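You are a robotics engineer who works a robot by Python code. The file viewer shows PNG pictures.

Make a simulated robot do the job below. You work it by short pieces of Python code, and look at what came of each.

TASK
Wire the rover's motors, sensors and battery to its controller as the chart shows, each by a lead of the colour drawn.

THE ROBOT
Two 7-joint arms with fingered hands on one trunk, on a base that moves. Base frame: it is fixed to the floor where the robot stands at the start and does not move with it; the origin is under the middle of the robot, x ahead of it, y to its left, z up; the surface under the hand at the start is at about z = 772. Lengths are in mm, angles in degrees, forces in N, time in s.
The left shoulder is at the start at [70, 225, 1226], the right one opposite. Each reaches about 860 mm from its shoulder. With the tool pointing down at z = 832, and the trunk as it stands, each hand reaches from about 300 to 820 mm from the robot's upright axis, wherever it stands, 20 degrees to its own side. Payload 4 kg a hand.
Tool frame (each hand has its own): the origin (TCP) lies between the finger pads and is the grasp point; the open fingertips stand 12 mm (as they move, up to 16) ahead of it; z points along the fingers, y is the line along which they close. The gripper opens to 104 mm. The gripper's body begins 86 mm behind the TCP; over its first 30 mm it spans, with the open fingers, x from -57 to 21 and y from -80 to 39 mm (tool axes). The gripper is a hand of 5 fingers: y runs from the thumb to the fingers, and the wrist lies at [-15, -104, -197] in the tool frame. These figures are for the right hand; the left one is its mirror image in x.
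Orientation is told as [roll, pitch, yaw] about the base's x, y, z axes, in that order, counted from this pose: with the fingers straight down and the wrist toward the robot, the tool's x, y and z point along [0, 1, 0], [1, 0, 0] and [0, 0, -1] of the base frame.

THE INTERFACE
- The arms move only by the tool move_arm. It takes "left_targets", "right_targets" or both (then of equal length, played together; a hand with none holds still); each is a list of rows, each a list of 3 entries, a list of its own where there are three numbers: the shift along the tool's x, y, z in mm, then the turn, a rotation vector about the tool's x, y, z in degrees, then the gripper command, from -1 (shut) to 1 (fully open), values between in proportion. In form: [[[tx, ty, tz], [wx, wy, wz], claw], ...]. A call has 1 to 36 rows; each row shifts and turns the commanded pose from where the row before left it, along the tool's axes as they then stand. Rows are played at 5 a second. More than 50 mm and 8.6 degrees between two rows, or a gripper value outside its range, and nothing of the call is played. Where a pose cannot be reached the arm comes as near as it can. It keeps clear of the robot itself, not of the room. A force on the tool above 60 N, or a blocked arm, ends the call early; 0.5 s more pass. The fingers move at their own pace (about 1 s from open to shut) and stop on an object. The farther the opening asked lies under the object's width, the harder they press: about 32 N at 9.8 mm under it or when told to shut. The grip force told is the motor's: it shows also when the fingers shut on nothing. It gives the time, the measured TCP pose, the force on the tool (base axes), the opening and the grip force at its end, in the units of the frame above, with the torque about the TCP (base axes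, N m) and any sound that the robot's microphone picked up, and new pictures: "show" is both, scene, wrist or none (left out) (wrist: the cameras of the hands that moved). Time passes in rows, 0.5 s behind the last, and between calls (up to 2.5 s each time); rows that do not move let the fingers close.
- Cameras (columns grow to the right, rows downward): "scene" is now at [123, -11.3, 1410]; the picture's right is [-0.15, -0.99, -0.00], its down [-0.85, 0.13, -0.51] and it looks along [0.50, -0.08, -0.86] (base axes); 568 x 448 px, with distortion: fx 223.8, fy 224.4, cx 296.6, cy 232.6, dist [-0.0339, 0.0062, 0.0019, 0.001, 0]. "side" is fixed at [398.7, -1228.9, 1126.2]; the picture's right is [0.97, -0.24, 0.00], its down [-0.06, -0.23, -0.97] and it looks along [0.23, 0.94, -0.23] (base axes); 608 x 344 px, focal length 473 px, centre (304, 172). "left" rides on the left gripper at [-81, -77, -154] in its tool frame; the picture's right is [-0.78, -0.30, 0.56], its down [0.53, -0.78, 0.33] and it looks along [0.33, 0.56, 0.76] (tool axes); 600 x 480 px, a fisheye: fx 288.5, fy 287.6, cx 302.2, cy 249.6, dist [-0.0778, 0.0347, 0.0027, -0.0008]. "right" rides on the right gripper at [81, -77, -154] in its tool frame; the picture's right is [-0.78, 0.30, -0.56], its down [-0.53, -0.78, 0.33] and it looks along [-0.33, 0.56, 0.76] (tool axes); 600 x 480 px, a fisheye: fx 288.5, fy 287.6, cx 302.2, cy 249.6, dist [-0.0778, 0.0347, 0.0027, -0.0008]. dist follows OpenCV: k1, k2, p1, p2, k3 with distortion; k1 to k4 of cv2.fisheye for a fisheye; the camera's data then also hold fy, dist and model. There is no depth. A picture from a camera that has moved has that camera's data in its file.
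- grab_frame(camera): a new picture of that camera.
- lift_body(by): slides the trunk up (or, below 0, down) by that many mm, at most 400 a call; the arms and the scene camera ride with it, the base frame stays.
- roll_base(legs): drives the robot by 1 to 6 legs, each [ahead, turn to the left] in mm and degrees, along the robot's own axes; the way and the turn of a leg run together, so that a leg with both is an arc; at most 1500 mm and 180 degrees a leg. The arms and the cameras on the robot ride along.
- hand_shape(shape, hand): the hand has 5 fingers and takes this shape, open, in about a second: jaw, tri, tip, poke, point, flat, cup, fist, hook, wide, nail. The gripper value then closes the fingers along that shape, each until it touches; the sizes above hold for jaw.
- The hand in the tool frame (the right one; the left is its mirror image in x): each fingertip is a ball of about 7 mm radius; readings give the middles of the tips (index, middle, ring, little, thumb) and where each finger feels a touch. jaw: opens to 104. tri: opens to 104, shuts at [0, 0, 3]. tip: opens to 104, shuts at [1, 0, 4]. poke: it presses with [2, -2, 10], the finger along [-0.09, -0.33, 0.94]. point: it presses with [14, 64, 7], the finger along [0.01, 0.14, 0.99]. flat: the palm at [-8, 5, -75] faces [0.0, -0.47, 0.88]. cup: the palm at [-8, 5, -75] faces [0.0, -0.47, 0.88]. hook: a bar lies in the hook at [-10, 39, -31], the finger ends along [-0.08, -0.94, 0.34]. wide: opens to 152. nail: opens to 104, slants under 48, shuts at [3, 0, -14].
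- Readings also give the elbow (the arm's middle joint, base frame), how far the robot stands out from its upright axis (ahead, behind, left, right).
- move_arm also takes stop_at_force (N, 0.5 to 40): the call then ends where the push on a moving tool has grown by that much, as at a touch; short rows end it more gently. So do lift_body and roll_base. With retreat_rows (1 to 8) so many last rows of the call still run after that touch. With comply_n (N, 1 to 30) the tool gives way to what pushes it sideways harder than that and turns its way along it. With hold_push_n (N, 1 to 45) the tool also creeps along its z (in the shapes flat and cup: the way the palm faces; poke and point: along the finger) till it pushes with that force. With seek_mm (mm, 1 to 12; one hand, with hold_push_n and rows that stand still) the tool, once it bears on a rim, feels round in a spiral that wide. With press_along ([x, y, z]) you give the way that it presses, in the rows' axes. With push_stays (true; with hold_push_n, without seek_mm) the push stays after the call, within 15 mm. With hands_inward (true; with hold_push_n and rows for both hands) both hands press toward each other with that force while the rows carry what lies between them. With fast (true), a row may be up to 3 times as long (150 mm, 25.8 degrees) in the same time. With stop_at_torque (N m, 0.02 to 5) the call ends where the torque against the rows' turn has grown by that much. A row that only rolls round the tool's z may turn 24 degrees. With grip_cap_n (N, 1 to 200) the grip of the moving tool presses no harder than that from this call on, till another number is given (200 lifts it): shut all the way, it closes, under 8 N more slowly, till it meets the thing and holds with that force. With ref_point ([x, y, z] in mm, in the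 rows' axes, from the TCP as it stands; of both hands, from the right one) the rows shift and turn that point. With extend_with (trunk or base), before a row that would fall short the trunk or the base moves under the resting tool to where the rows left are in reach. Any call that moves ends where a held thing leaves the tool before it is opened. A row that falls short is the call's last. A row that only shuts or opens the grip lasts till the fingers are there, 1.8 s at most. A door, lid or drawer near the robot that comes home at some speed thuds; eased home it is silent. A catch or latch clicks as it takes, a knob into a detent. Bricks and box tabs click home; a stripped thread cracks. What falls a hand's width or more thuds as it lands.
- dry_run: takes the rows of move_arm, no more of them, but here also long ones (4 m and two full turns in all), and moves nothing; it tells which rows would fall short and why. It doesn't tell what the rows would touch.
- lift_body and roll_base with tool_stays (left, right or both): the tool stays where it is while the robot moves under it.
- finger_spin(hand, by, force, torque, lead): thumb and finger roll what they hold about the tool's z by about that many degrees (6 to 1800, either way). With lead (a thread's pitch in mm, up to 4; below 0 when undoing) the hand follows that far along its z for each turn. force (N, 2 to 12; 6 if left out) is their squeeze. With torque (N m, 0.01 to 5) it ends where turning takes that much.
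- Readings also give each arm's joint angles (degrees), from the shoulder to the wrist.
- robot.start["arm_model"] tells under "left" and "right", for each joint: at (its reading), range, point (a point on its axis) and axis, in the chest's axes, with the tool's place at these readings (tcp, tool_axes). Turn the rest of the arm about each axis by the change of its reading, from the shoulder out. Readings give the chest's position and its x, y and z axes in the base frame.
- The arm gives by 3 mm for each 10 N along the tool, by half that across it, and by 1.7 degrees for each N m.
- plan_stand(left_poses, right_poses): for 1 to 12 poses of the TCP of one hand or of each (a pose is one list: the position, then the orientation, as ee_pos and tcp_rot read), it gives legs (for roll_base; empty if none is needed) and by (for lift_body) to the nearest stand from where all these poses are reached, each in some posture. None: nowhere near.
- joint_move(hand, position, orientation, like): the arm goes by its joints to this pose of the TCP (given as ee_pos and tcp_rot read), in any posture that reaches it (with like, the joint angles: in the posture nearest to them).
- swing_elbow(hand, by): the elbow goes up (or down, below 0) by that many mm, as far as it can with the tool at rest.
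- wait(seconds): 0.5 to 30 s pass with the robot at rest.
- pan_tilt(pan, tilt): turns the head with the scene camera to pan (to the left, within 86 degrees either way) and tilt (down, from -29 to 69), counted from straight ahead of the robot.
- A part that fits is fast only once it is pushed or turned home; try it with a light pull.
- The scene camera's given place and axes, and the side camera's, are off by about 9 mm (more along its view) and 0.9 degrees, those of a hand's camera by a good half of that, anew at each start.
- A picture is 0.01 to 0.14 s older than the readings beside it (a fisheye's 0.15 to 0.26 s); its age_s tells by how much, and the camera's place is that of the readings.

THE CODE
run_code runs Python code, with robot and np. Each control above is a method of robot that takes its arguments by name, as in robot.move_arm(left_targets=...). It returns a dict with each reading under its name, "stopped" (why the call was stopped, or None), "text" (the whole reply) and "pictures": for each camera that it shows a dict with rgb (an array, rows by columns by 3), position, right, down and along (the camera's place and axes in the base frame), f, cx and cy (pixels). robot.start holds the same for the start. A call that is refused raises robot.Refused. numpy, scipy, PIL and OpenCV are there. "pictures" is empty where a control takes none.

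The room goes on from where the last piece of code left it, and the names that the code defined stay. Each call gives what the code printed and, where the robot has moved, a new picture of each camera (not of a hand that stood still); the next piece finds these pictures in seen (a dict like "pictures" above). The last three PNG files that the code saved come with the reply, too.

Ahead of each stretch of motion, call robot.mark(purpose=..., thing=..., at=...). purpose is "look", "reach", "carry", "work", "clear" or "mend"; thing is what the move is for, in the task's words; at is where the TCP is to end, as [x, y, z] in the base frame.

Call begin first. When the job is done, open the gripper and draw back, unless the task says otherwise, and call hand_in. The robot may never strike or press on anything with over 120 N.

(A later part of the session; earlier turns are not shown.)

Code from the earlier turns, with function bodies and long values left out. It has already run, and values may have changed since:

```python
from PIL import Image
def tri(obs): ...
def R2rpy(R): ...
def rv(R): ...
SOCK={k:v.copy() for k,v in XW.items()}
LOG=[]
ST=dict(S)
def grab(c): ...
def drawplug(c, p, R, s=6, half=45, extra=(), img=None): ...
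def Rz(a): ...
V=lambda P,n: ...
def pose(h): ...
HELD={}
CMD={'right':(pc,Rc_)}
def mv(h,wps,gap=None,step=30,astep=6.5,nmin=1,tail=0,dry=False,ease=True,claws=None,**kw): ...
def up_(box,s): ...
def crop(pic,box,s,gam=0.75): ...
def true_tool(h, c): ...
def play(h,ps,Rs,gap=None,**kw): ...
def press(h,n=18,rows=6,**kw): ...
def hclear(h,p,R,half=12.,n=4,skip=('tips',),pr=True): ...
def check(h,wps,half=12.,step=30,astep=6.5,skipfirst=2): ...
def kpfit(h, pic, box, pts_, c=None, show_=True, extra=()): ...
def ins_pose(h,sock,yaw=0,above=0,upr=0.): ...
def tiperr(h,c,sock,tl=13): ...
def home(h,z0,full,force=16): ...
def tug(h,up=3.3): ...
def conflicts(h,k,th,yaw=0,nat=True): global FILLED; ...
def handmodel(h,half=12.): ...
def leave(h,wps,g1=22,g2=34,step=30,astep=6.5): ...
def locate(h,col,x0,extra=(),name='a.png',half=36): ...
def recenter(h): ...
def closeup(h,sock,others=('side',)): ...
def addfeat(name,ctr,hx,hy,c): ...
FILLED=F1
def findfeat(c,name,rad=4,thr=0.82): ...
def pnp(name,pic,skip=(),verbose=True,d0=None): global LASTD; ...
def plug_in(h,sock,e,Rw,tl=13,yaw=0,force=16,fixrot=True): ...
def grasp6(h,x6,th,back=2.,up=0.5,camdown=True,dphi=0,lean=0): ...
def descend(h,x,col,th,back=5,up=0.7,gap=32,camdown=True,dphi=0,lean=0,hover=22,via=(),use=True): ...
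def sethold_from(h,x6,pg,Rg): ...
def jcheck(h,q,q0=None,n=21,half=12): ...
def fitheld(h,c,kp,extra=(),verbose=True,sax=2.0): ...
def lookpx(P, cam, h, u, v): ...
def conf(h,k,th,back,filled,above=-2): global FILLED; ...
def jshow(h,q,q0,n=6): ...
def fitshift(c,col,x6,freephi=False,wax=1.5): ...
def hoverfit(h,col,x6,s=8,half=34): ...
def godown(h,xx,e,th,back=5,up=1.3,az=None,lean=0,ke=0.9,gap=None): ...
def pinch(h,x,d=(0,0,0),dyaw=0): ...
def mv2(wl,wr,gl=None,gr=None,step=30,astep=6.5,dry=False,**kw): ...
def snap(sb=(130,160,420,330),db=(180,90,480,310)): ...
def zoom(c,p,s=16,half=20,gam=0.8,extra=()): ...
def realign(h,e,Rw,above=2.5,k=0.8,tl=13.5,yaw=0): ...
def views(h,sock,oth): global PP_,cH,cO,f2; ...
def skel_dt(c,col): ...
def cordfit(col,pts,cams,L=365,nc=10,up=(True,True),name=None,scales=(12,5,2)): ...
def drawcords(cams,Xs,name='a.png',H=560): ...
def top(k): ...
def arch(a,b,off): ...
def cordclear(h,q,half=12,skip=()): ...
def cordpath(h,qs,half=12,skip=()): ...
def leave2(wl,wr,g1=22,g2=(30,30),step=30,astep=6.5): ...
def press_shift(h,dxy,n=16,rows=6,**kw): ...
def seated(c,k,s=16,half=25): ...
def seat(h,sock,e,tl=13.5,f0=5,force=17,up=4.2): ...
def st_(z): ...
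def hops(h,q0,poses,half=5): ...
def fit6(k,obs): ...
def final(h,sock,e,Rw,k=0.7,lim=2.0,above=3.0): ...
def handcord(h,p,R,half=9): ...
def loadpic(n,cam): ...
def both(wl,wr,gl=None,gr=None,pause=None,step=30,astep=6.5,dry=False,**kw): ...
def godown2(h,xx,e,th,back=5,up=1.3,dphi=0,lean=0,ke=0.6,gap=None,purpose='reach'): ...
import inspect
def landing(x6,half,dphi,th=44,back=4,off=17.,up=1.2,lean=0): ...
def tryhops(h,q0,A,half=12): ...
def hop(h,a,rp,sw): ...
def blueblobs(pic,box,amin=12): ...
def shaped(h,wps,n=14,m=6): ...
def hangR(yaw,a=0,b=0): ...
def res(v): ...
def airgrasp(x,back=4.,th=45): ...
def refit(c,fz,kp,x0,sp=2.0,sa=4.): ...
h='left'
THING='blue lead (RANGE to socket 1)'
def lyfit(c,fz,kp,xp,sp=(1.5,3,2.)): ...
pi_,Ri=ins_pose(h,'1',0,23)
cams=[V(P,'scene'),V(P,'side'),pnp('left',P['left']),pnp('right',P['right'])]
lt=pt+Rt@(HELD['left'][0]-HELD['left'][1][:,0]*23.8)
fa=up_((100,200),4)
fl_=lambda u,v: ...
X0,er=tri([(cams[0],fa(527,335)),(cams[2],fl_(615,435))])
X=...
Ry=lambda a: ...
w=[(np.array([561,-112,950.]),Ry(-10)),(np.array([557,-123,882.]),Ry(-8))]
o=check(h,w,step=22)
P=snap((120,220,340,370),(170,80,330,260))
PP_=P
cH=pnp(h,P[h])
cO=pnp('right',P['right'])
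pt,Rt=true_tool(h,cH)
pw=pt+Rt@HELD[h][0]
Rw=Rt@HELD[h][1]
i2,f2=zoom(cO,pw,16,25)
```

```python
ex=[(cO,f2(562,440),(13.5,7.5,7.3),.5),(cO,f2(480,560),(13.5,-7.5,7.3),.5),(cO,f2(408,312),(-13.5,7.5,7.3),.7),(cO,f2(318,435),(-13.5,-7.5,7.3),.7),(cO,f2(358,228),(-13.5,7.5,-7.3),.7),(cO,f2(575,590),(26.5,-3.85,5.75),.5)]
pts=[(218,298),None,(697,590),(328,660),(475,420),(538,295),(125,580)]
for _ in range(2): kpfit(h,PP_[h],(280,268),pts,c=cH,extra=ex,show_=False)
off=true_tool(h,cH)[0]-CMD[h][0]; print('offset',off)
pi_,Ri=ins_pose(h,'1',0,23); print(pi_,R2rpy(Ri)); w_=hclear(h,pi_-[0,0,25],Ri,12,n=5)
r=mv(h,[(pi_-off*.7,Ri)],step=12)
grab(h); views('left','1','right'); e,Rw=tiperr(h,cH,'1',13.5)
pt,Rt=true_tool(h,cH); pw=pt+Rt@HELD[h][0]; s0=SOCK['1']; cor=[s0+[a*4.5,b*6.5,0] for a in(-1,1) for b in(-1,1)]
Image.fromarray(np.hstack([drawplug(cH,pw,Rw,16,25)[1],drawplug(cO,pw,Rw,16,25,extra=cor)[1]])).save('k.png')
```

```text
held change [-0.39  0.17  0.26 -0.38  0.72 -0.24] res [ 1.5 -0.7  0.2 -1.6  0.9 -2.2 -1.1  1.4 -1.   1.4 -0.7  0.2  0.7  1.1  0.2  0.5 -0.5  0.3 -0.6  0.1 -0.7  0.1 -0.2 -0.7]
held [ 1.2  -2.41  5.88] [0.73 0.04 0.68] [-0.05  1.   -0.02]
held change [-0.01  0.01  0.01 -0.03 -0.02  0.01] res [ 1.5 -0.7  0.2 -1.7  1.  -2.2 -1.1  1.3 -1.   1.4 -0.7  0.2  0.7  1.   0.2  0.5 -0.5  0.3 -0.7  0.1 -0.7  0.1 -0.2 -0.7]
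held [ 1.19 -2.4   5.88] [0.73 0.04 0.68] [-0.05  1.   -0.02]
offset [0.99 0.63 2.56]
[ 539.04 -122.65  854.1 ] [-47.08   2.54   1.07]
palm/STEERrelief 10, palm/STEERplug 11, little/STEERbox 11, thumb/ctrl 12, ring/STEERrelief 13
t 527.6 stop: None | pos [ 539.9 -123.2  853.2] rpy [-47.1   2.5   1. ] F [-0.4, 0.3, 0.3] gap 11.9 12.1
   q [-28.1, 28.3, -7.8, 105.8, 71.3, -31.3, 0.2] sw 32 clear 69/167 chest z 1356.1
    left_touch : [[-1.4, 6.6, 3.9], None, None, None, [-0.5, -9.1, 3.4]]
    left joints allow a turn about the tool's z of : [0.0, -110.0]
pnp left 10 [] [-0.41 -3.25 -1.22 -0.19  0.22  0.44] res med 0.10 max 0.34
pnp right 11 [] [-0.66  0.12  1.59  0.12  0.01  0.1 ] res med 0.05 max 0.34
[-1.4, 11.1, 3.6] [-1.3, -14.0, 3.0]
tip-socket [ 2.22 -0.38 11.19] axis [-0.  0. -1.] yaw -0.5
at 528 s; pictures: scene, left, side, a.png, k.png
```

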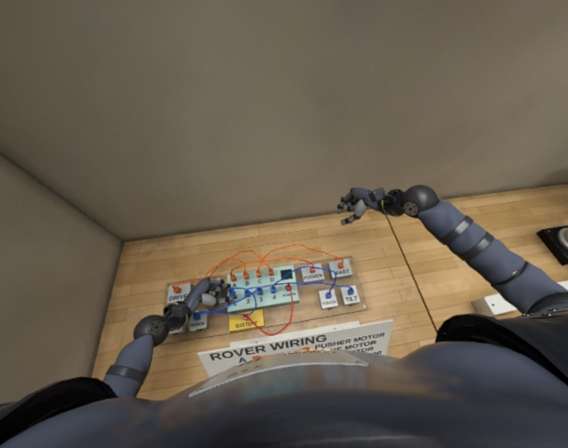

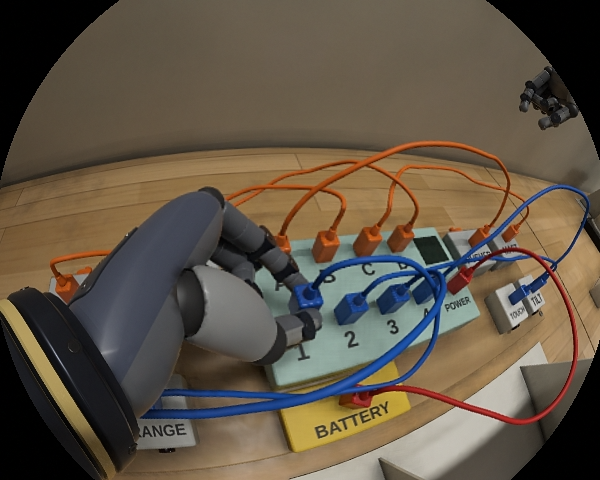

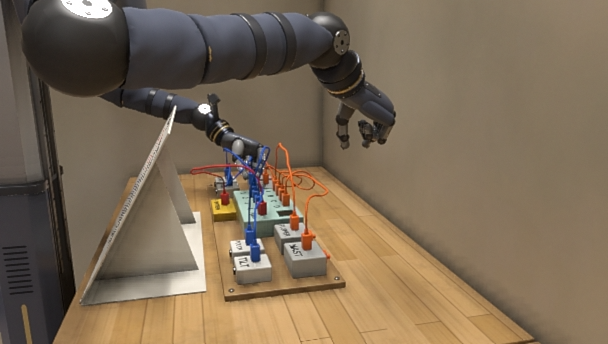

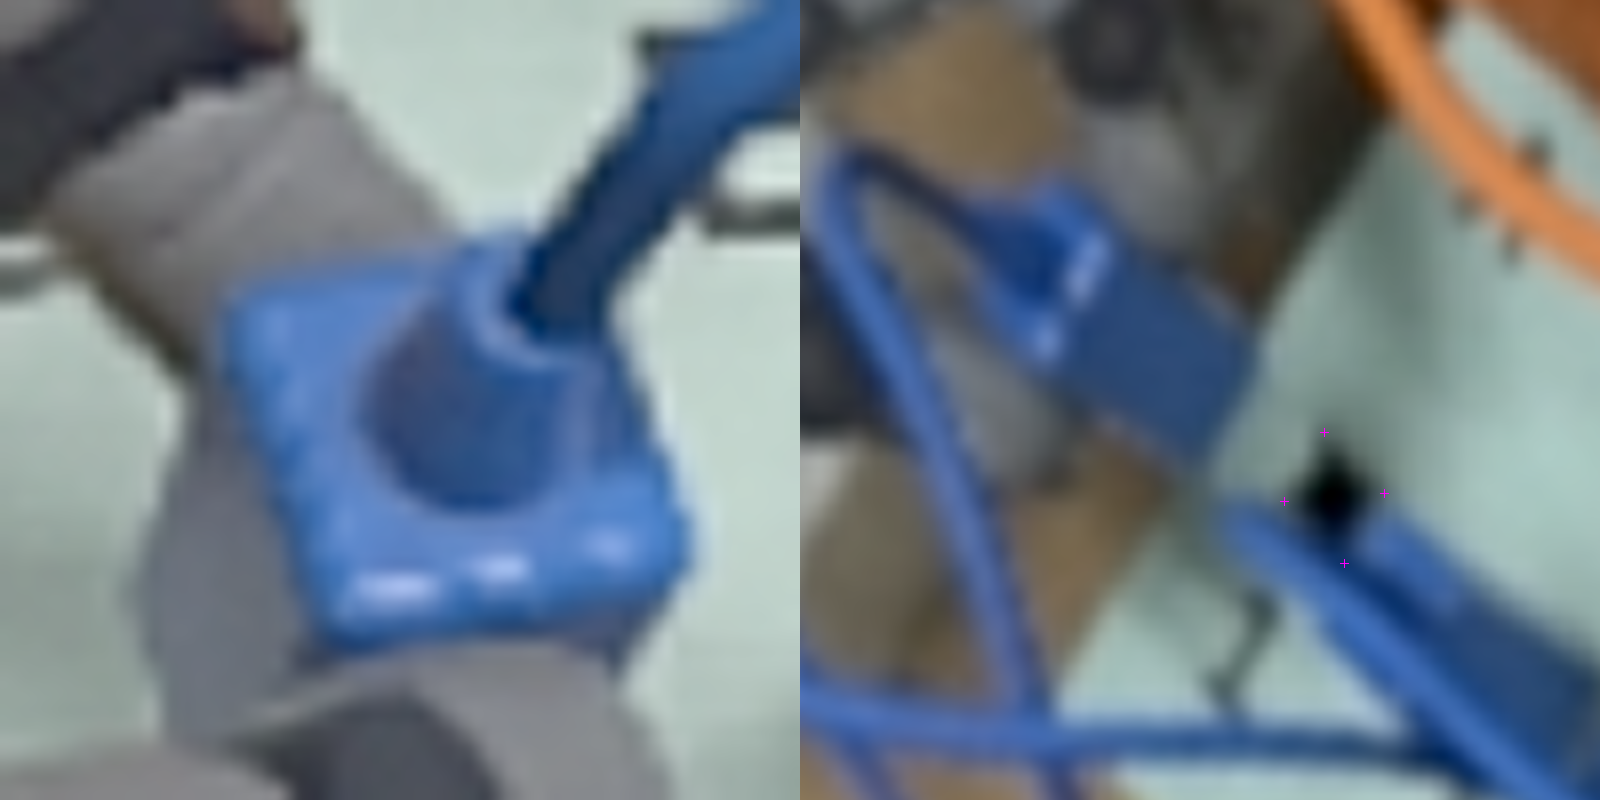

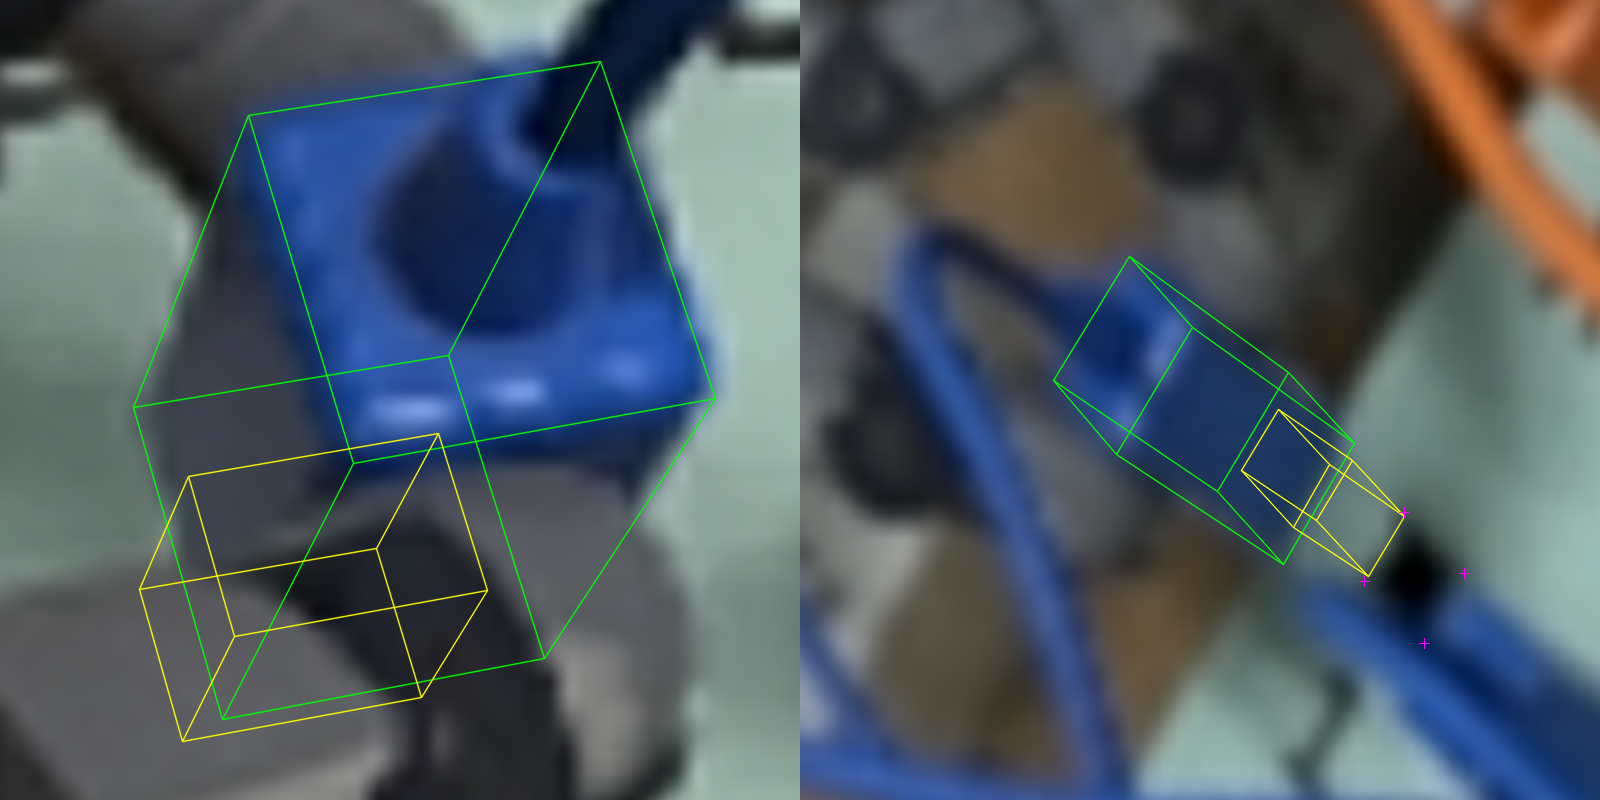

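```python
ok=final(h,'1',e,Rw,k=0.6,above=3); print(ok)
```

```text
t 528.9 stop: None | pos [ 539.1 -123.9  843.9] rpy [-47.    2.5   1.6] F [-0.1, -1.1, -0.1] gap 11.9 12.0
   q [-28.2, 27.7, -8.3, 104.6, 71.9, -30.2, -1.2] sw 31 clear 65/170 chest z 1356.1
    left_touch : [[-0.8, 6.9, 3.8], None, None, None, [-0.6, -8.5, 3.3]]
    left joints allow a turn about the tool's z of : [0.0, -110.0]
   tips moved [[0.0, 0.0, 0.0], [0.0, 0.0, 0.0]]
pnp left 6 [] [ 1.02 -0.06 -0.59 -0.28  0.15  0.06] res med 0.05 max 0.13
tip-socket [-1.5  -2.34 -0.34] axis [-0.  0. -1.] yaw 0.3
look again
False
at 529 s; pictures: scene, left, side
```

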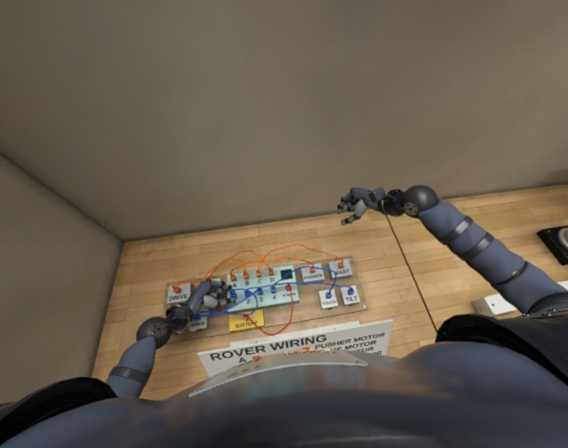

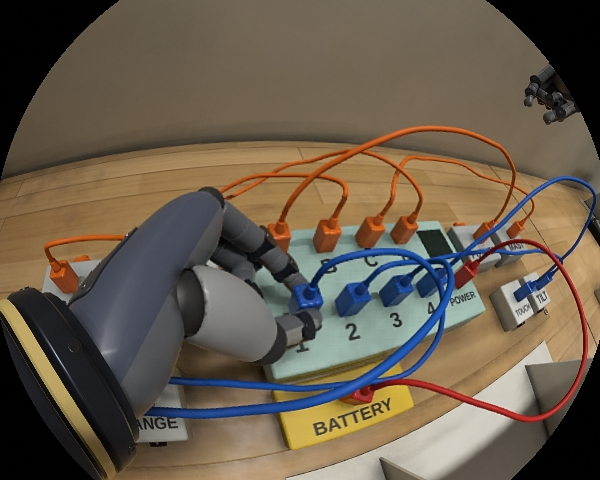

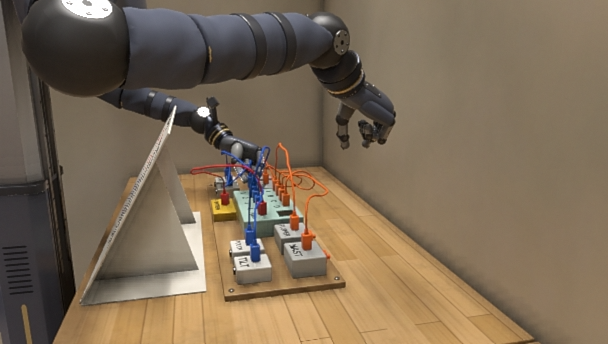

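```python
grab(h); views('left','1','right'); e,Rw=tiperr(h,cH,'1',13.5)
pt,Rt=true_tool(h,cH); pw=pt+Rt@HELD[h][0]
Image.fromarray(np.hstack([drawplug(cH,pw,Rw,16,25)[1],drawplug(cO,pw,Rw,16,25,extra=cor)[1]])).save('k.png'); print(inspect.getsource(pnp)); print(ST['left_ft_force'],pose(h)[0],CMD[h][0],pt)
```

```text
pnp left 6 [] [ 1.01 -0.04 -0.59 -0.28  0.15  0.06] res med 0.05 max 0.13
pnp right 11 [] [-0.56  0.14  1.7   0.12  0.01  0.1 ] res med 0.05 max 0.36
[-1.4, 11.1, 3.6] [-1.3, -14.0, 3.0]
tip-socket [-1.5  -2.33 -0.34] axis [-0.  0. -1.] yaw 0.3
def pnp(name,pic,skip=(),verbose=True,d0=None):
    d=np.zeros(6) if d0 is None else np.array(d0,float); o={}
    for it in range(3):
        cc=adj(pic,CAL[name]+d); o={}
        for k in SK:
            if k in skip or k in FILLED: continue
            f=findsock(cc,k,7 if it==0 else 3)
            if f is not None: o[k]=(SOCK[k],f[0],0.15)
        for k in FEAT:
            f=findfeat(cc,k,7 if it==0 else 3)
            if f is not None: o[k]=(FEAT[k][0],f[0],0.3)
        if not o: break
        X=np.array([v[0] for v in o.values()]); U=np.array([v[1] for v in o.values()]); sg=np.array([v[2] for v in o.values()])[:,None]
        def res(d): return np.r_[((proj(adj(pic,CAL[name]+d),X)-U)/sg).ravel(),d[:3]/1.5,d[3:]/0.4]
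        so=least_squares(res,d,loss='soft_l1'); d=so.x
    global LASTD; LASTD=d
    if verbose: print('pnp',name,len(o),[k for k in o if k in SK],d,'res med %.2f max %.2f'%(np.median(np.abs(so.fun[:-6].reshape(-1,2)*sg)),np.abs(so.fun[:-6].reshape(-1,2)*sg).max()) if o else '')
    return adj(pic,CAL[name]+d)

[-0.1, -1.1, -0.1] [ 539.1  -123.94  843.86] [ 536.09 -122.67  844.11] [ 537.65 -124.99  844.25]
at 529 s; pictures: a.png, k.png
```

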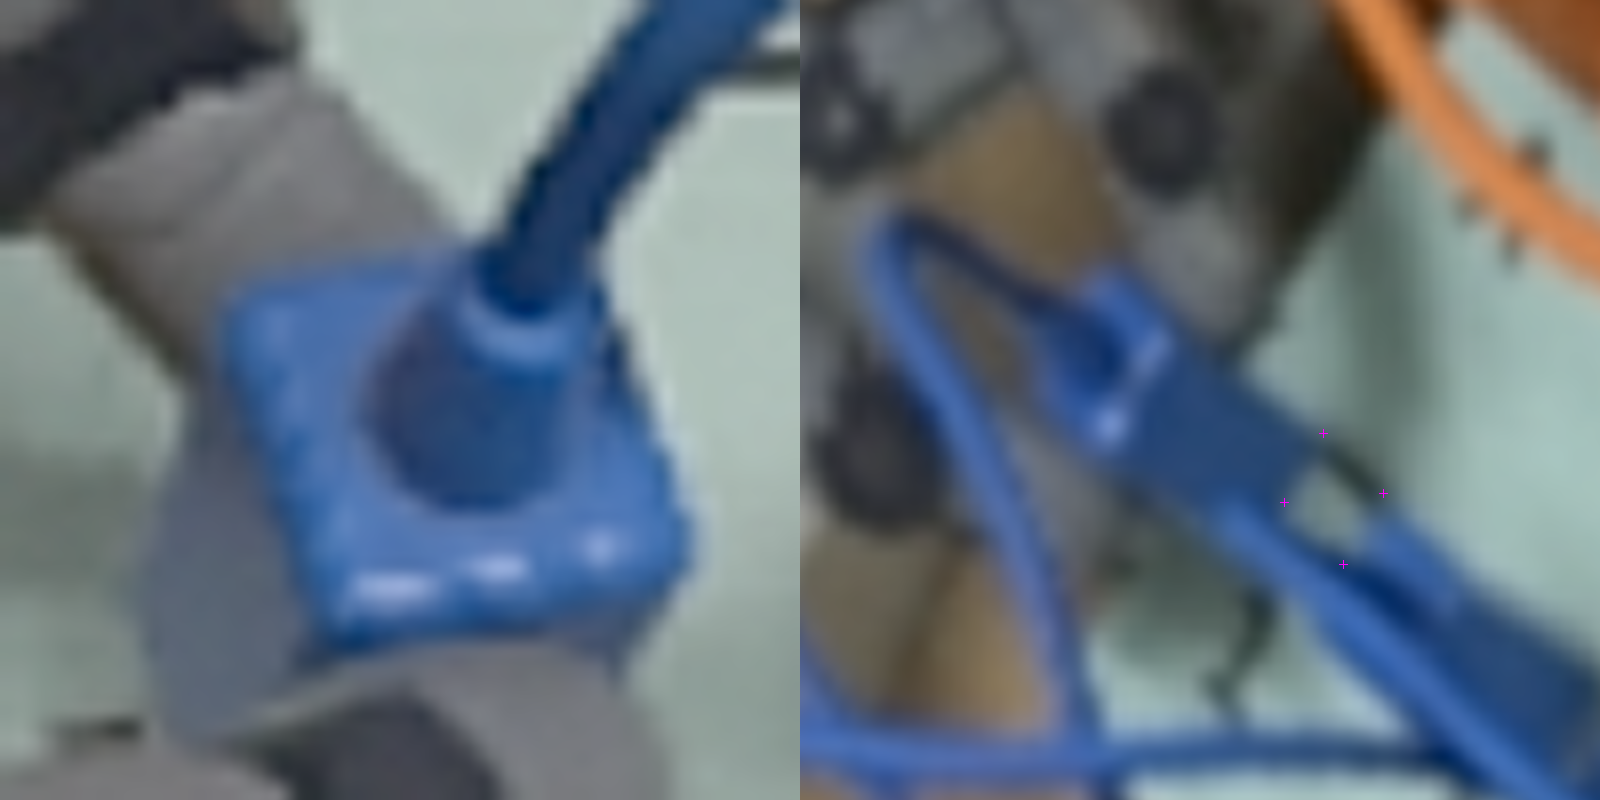

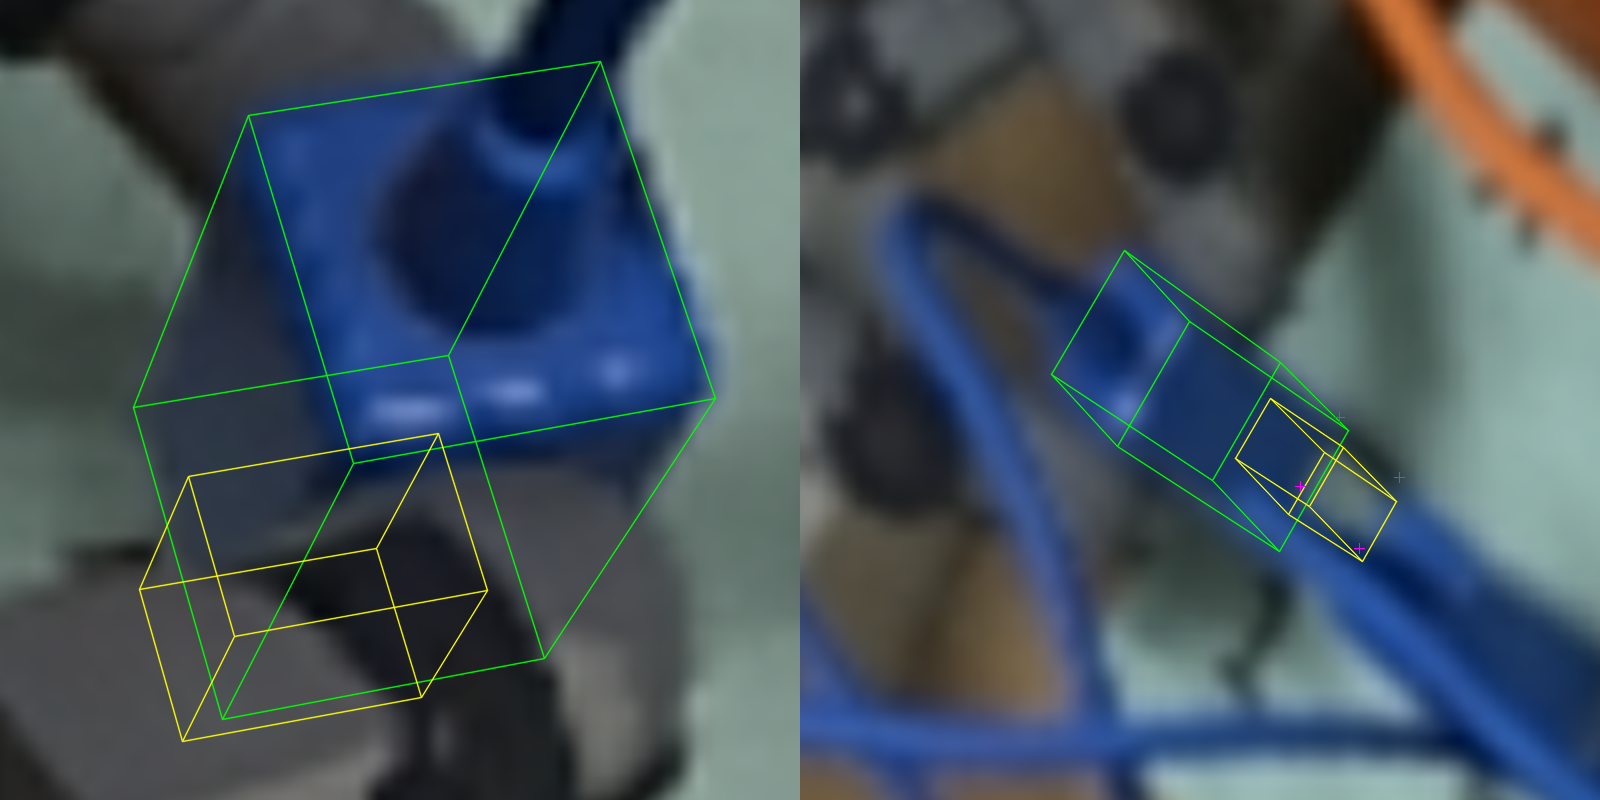

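```python
p,R=CMD[h]; s=np.array([1.4,2.0,0]); z0=pose(h)[0][2]
dz=[-0.8,-0.8,0.8,2.6,4.6,6.6,8.6,10.6,12.6,14]
ps=[p+s*min(1,(i+1)/1.5)-[0,0,d_] for i,d_ in enumerate(dz)]
r=play(h,ps,[R]*len(ps),stop_at_force=5); dep=z0-pose(h)[0][2]-e[2]; print('tip in',dep)
if dep>5:
    r=press(h,17,7,grip_cap_n=32); print('total',z0-pose(h)[0][2]-e[2])
    if any('heard' in x_[1] for x_ in LOG[-2:]):
        r=tug(h,4.6); FILLED.add('1')
```

```text
t 531.1 stop: stopped in row 9 (left hand): the force on the tool changed by as much as was asked; the commanded pose now lies on the row's line, as far along as the tool got | pos [ 539.2 -120.2  836.8] rpy [-47.    2.5   1.5] F [0.7, -0.3, 1.5] gap 11.9 12.4
   q [-27.4, 27.9, -8.8, 102.7, 74.1, -29.8, -3.6] sw 32 clear 68/169 chest z 1356.1
    left_touch : [[-2.1, 7.4, 3.9], None, None, None, [-1.9, -8.9, 3.0]]
    left joints allow a turn about the tool's z of : [0.0, -110.0]
    stopped in row 9 (left hand) : the force on the tool changed by as much as was asked; the commanded pose now lies on the row's line, as far along as the tool got
tip in 7.38551377226338
t 532.6 stop: None | pos [ 538.8 -119.6  833.7] rpy [-47.4   2.1   1.5] F [-1.4, 2.4, 15.5] gap 10.0 32.0
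   q [-27.0, 27.9, -9.0, 101.3, 76.9, -29.3, -6.3] sw 32 clear 70/169 chest z 1356.1
    left_mean force : [-0.74, 1.56, 12.43]
    left_touch : [[-1.8, 8.0, 4.0], None, None, None, [-3.4, -8.1, 1.7]]
    right_mean force : [0.14, -0.01, -0.09]
    left joints allow a turn about the tool's z of : [0.0, 0.0]
   sank 3.1 cmd [ 537.15 -119.98  826.38]
total 10.448579025301797
at 533 s; pictures: scene, left, side
```

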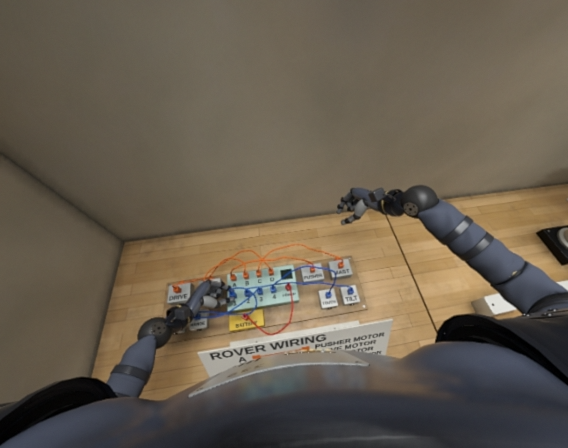

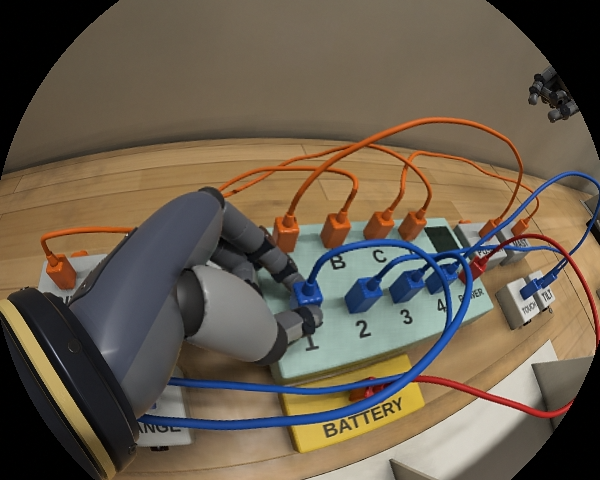

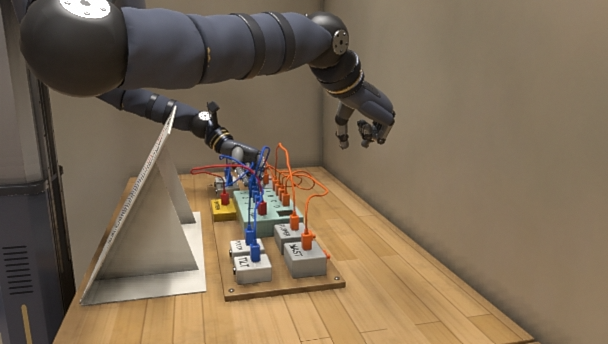

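```python
r=press_shift(h,(-1.4,1.0),21,7); print('total',z0-pose(h)[0][2]-e[2])
if 'heard' in r:
    r=tug(h,4.8); FILLED.add('1')
```

```text
t 534.2 stop: None | pos [ 539.2 -119.4  832.5] rpy [-47.6   1.9   1.4] F [-1.1, -0.1, 19.6] gap 10.1 32.0
   q [-27.0, 28.0, -9.0, 100.9, 78.1, -29.1, -7.6] sw 32 clear 70/169 chest z 1356.0
    left_mean force : [-0.77, 0.41, 19.62]
    left_touch : [[-1.2, 8.6, 4.1], None, None, None, [-3.2, -8.1, 2.1]]
    right_mean force : [0.07, 0.2, -0.2]
    left joints allow a turn about the tool's z of : [0.0, 0.0]
   sank 1.2 cmd [ 535.8  -118.95  823.1 ]
total 11.669585182761352
at 534 s; pictures: scene, side
```

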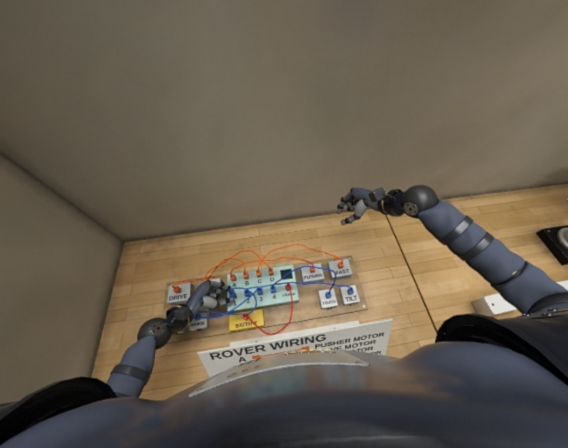

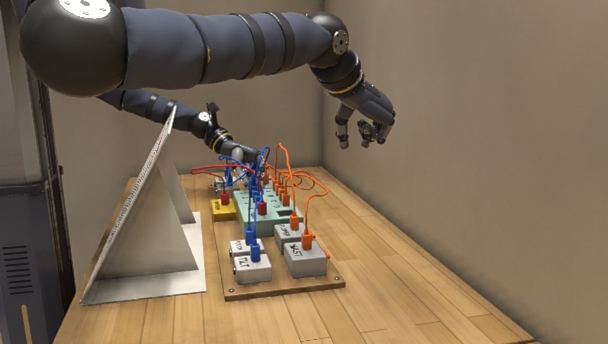

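```python
print({k:v for k,v in ST.items() if 'left' in k and ('torque' in k or 'force' in k)})
print([ (x_[0],x_[1].get('left_ft_force'),x_[1].get('left_ft_torque')) for x_ in LOG[-40:] if x_[0]=='press'])
grab(h); views('left','1','right'); e1,Rw=tiperr(h,cH,'1',13.5)
pt,Rt=true_tool(h,cH); pw=pt+Rt@HELD[h][0]; hclear(h,pt,Rt,12,n=6); print(ST['left_fingertips'])
Image.fromarray(np.hstack([drawplug(cH,pw,Rw,16,25)[1],drawplug(cO,pw,Rw,16,25,extra=cor)[1]])).save('k.png')
```

```text
{'left_ft_force': [-1.1, -0.1, 19.6], 'left_torque': [-0.15, -0.09, -0.12], 'left_finger_force': 32.0, 'left_mean force': [-0.77, 0.41, 19.62]}
[('press', [-0.2, 0.0, -0.8], None), ('press', [-0.8, 0.6, 0.0], None), ('press', [-5.0, 4.5, 16.5], None), ('press', [-1.4, 2.4, 15.5], None), ('press', [-1.1, -0.1, 19.6], None)]
pnp left 8 [] [ 0.79 -1.07  0.03 -0.13  0.   -0.01] res med 0.09 max 0.23
pnp right 12 [] [0.71 0.11 0.28 0.05 0.05 0.18] res med 0.05 max 0.19
[-1.9, 10.6, 3.9] [-3.1, -11.5, 2.6]
tip-socket [  0.69   2.17 -11.48] axis [ 0.01 -0.01 -1.  ] yaw 0.3
palm/STEERrelief 12, ring/STEERrelief 13, palm/STEERplug 14, ring/STEERplug 14, little/STEERbox 15, thumb/ctrl 16
[[-1.9, 10.6, 3.9], [7.5, -2.4, -58.8], [24.6, -3.9, -65.4], [37.3, -5.2, -70.4], [-3.1, -11.5, 2.6]]
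at 534 s; pictures: a.png, k.png
```

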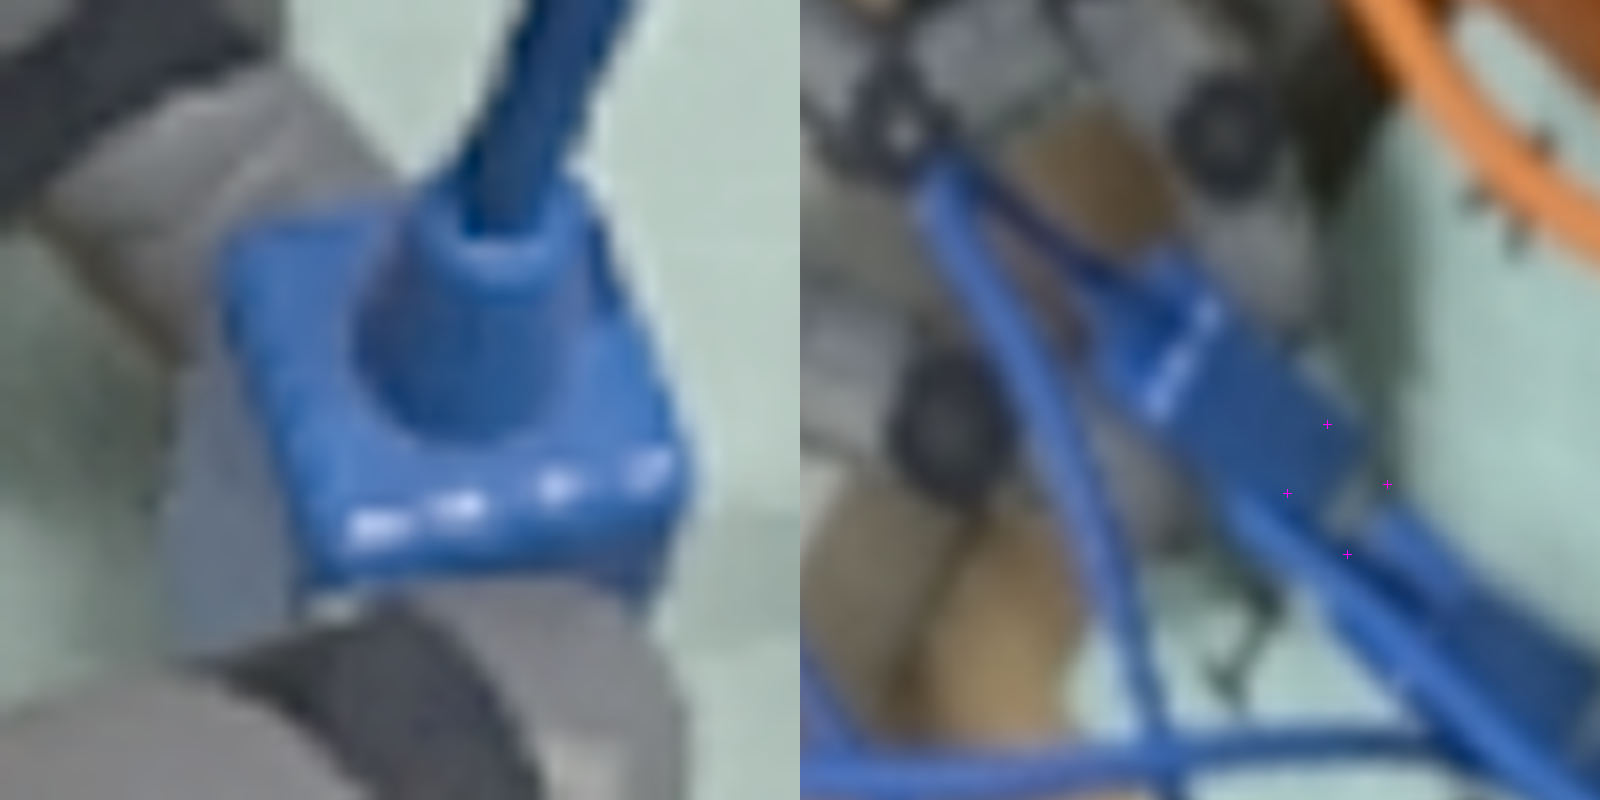

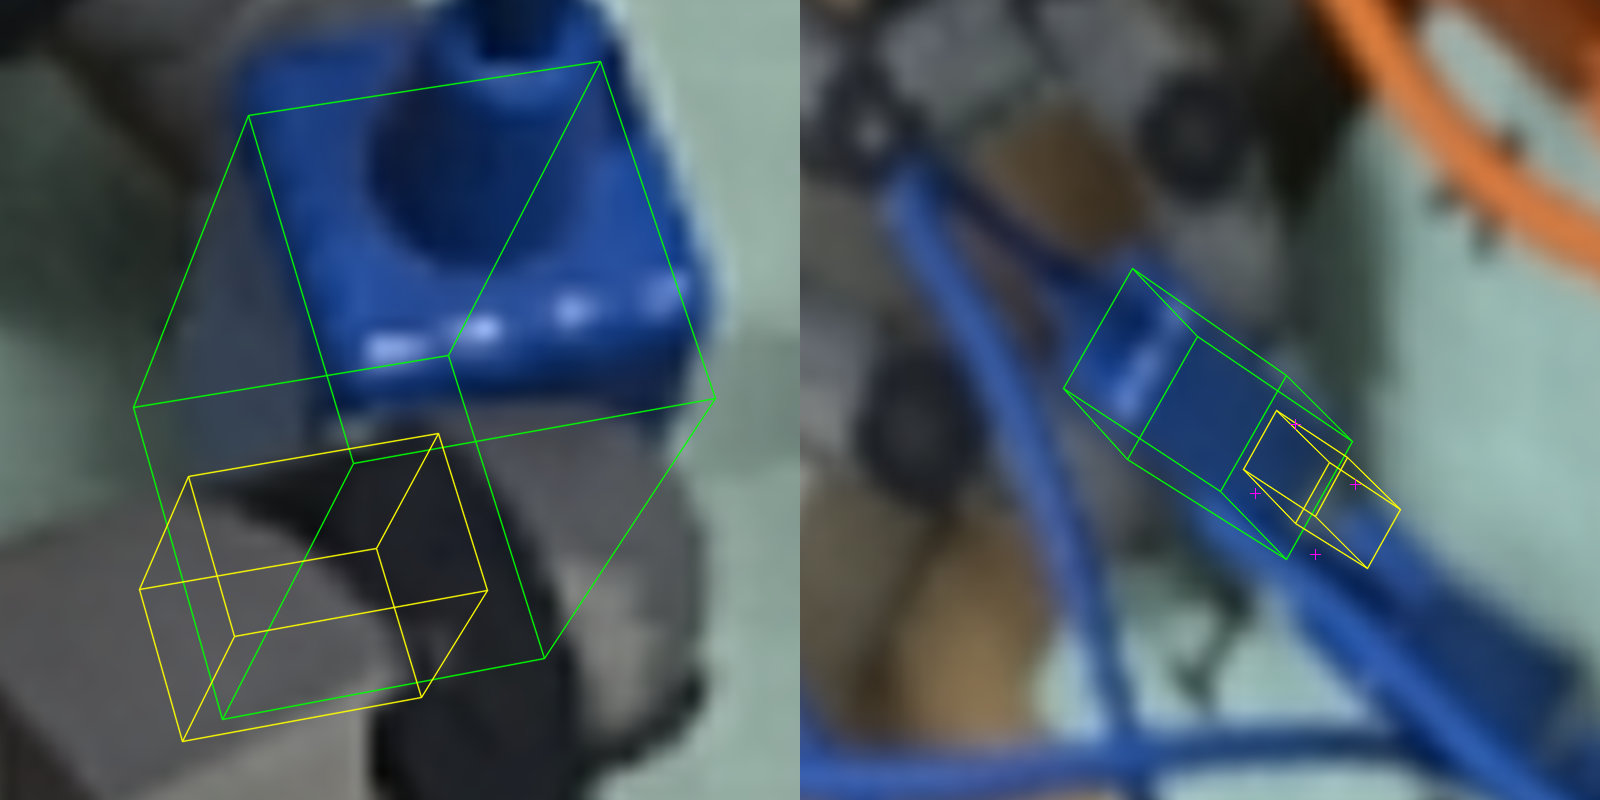

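```python
H0=HELD[h]
ex=[(cO,f2(572,432),(13.5,7.5,7.3),.5),(cO,f2(430,305),(-13.5,7.5,7.3),.7),(cO,f2(352,435),(-13.5,-7.5,7.3),.7),(cO,f2(375,245),(-13.5,7.5,-7.3),.7)]
pts=[(213,238),None,(703,502),(320,582),(470,350),(505,228),(152,560)]
for _ in range(3): kpfit(h,PP_[h],(280,268),pts,c=cH,extra=ex,show_=False)
e1,Rw=tiperr(h,cH,'1',13.5); pt,Rt=true_tool(h,cH); pw=pt+Rt@HELD[h][0]
Image.fromarray(np.hstack([drawplug(cH,pw,Rw,16,25)[1],drawplug(cO,pw,Rw,16,25,extra=cor)[1]])).save('k.png'); print(pw-SOCK['1'])
```

```text
held change [-2.09  1.09  0.53 -0.3  -3.25 -2.97] res [ 0.7 -0.1 -0.4 -0.2  1.1 -0.6 -1.2  1.9 -0.2 -0.  -0.3 -0.1  1.   0.4 -0.5  0.5 -0.2 -0.3 -1.   0.2]
held [-0.75 -1.42  4.82] [ 0.69 -0.01  0.72] [-0.    1.    0.02]
held change [-0.04  0.02  0.03 -0.06 -0.12  0.09] res [ 0.7 -0.1 -0.3 -0.3  1.1 -0.7 -1.2  1.9 -0.2 -0.  -0.2 -0.2  1.   0.4 -0.6  0.5 -0.3 -0.4 -1.   0.2]
held [-0.8  -1.4   4.81] [ 0.69 -0.01  0.72] [-0.    1.    0.01]
held change [-0.    0.    0.   -0.   -0.01  0.01] res [ 0.7 -0.1 -0.3 -0.3  1.1 -0.6 -1.2  1.9 -0.2 -0.  -0.2 -0.2  1.   0.4 -0.6  0.5 -0.3 -0.4 -1.   0.2]
held [-0.81 -1.4   4.81] [ 0.69 -0.01  0.72] [-0.    1.    0.01]
tip-socket [ 0.45  0.03 -9.24] axis [-0.04 -0.07 -1.  ] yaw 0.6
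[ 1.55  1.84 17.67]
at 534 s; pictures: k.png
```

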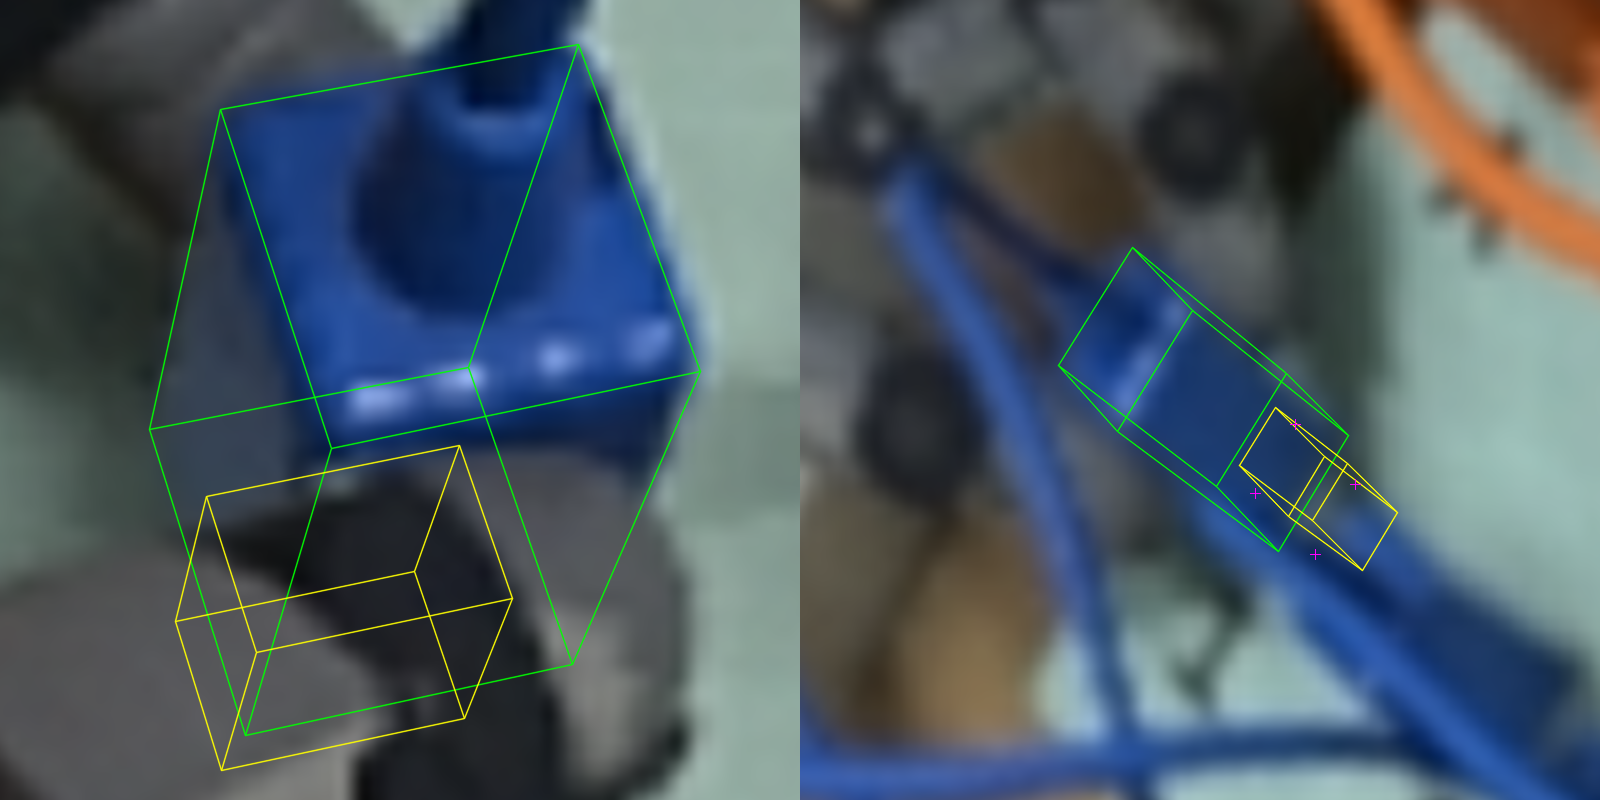

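```python
r=press_shift(h,(-2.0,-2.8),20,7); print('total',z0-pose(h)[0][2]-e[2])
if 'heard' in r:
    r=tug(h,4.8); FILLED.add('1')
```

```text
t 535.8 stop: None | pos [ 538.  -120.6  827.7] rpy [-47.4   1.9   1.6] F [0.5, 1.4, 18.2] gap 10.1 32.3
   q [-27.0, 27.5, -9.4, 100.4, 78.1, -28.5, -8.3] sw 32 clear 67/171 chest z 1356.1
    left_mean force : [0.45, 0.94, 16.76]
    left_touch : [[-1.0, 9.4, 3.8], None, None, None, [-3.3, -7.0, 2.2]]
    right_mean force : [0.14, 0.14, 0.13]
    left joints allow a turn about the tool's z of : [0.0, 0.0]
    heard : snap
   sank 4.8 cmd [ 533.54 -121.95  819.74]
total 16.510458415172593
t 536.7 stop: None | pos [ 536.3 -122.7  831.1] rpy [-47.1   2.3   1.7] F [2.4, -0.8, -5.2] gap 9.8 31.9
   q [-27.7, 27.6, -9.2, 101.9, 75.7, -28.7, -5.9] sw 32 clear 64/171 chest z 1354.8
    left_touch : [[0.2, 8.9, 4.1], None, None, None, [-0.6, -7.4, 2.2]]
    left joints allow a turn about the tool's z of : [0.0, -170.0]
at 537 s; pictures: scene, left, side
```

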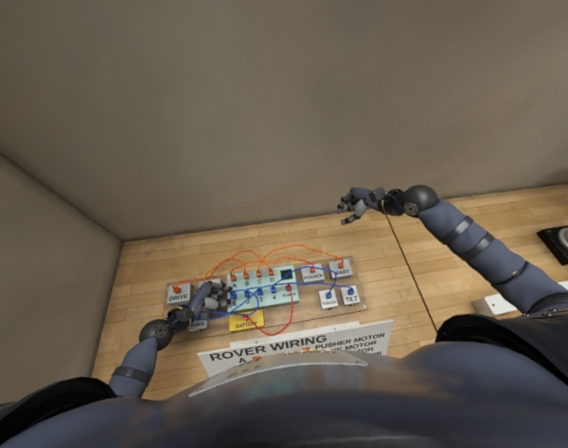

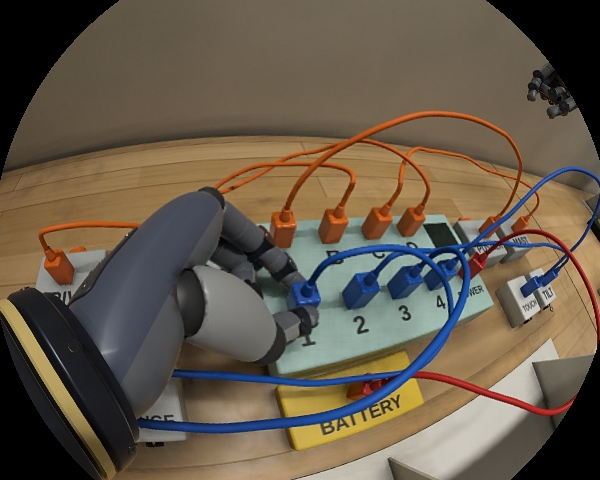

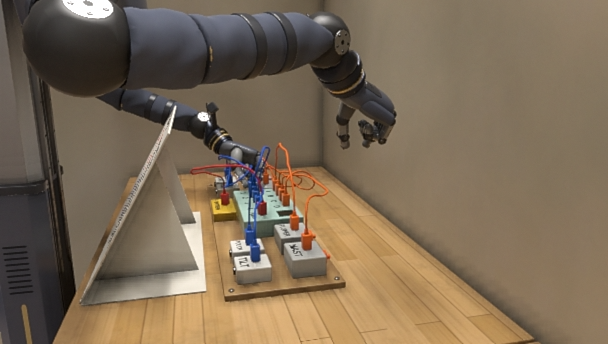

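```python
p,R=CMD[h]; p=p+[1.5,0,-2]
wx=[(p+[3,20,20],R),(p+[5,42,55],R),(p+[10,62,115],R),(p+[18,70,160],R)]
o=check(h,wx,half=18); cordpath(h,[x[0] for x in o],18,skip=('L1',)); print([(int(x[2]),int(x[3][1])) for x in o])
if min(x[3][1] for x in o)>50:
    robot.mark(purpose='clear',thing=THING,at=[float(x) for x in wx[-1][0]])
    r=leave(h,wx,g1=22,g2=30)
    P=snap((140,220,390,360),(170,80,350,300))
```

```text
n 7 ok True end [-36.  44.  11. 124.  78. -40.  18.] sw 41 clear min [73. 87.] end [139.  87.] maxstep 5.0 min|j6| 31.0
every row is in reach
hand min (('ring', 'STEERrelief'), np.float64(41.40741988964267)) row 2 of 7
other arm 413
  cords: L2 -10(palm@0), D 19(ring@0), B 23(ring@0), A 33(index@0)
[(33, 158), (35, 142), (37, 127), (38, 114), (39, 102), (40, 91), (40, 87)]
t 539.8 stop: None | pos [552.6 -50.9 990.7] rpy [-47.1   2.3   1.6] F [0.4, 0.2, -0.7] gap 31.4 0.1
   q [-37.0, 44.1, 10.9, 124.7, 77.0, -39.0, 17.9] sw 41 clear 138/88 chest z 1355.4
    left joints allow a turn about the tool's z of : [190.0, -140.0]
at 540 s; pictures: scene, left, side, a.png, b.png, c.png
```

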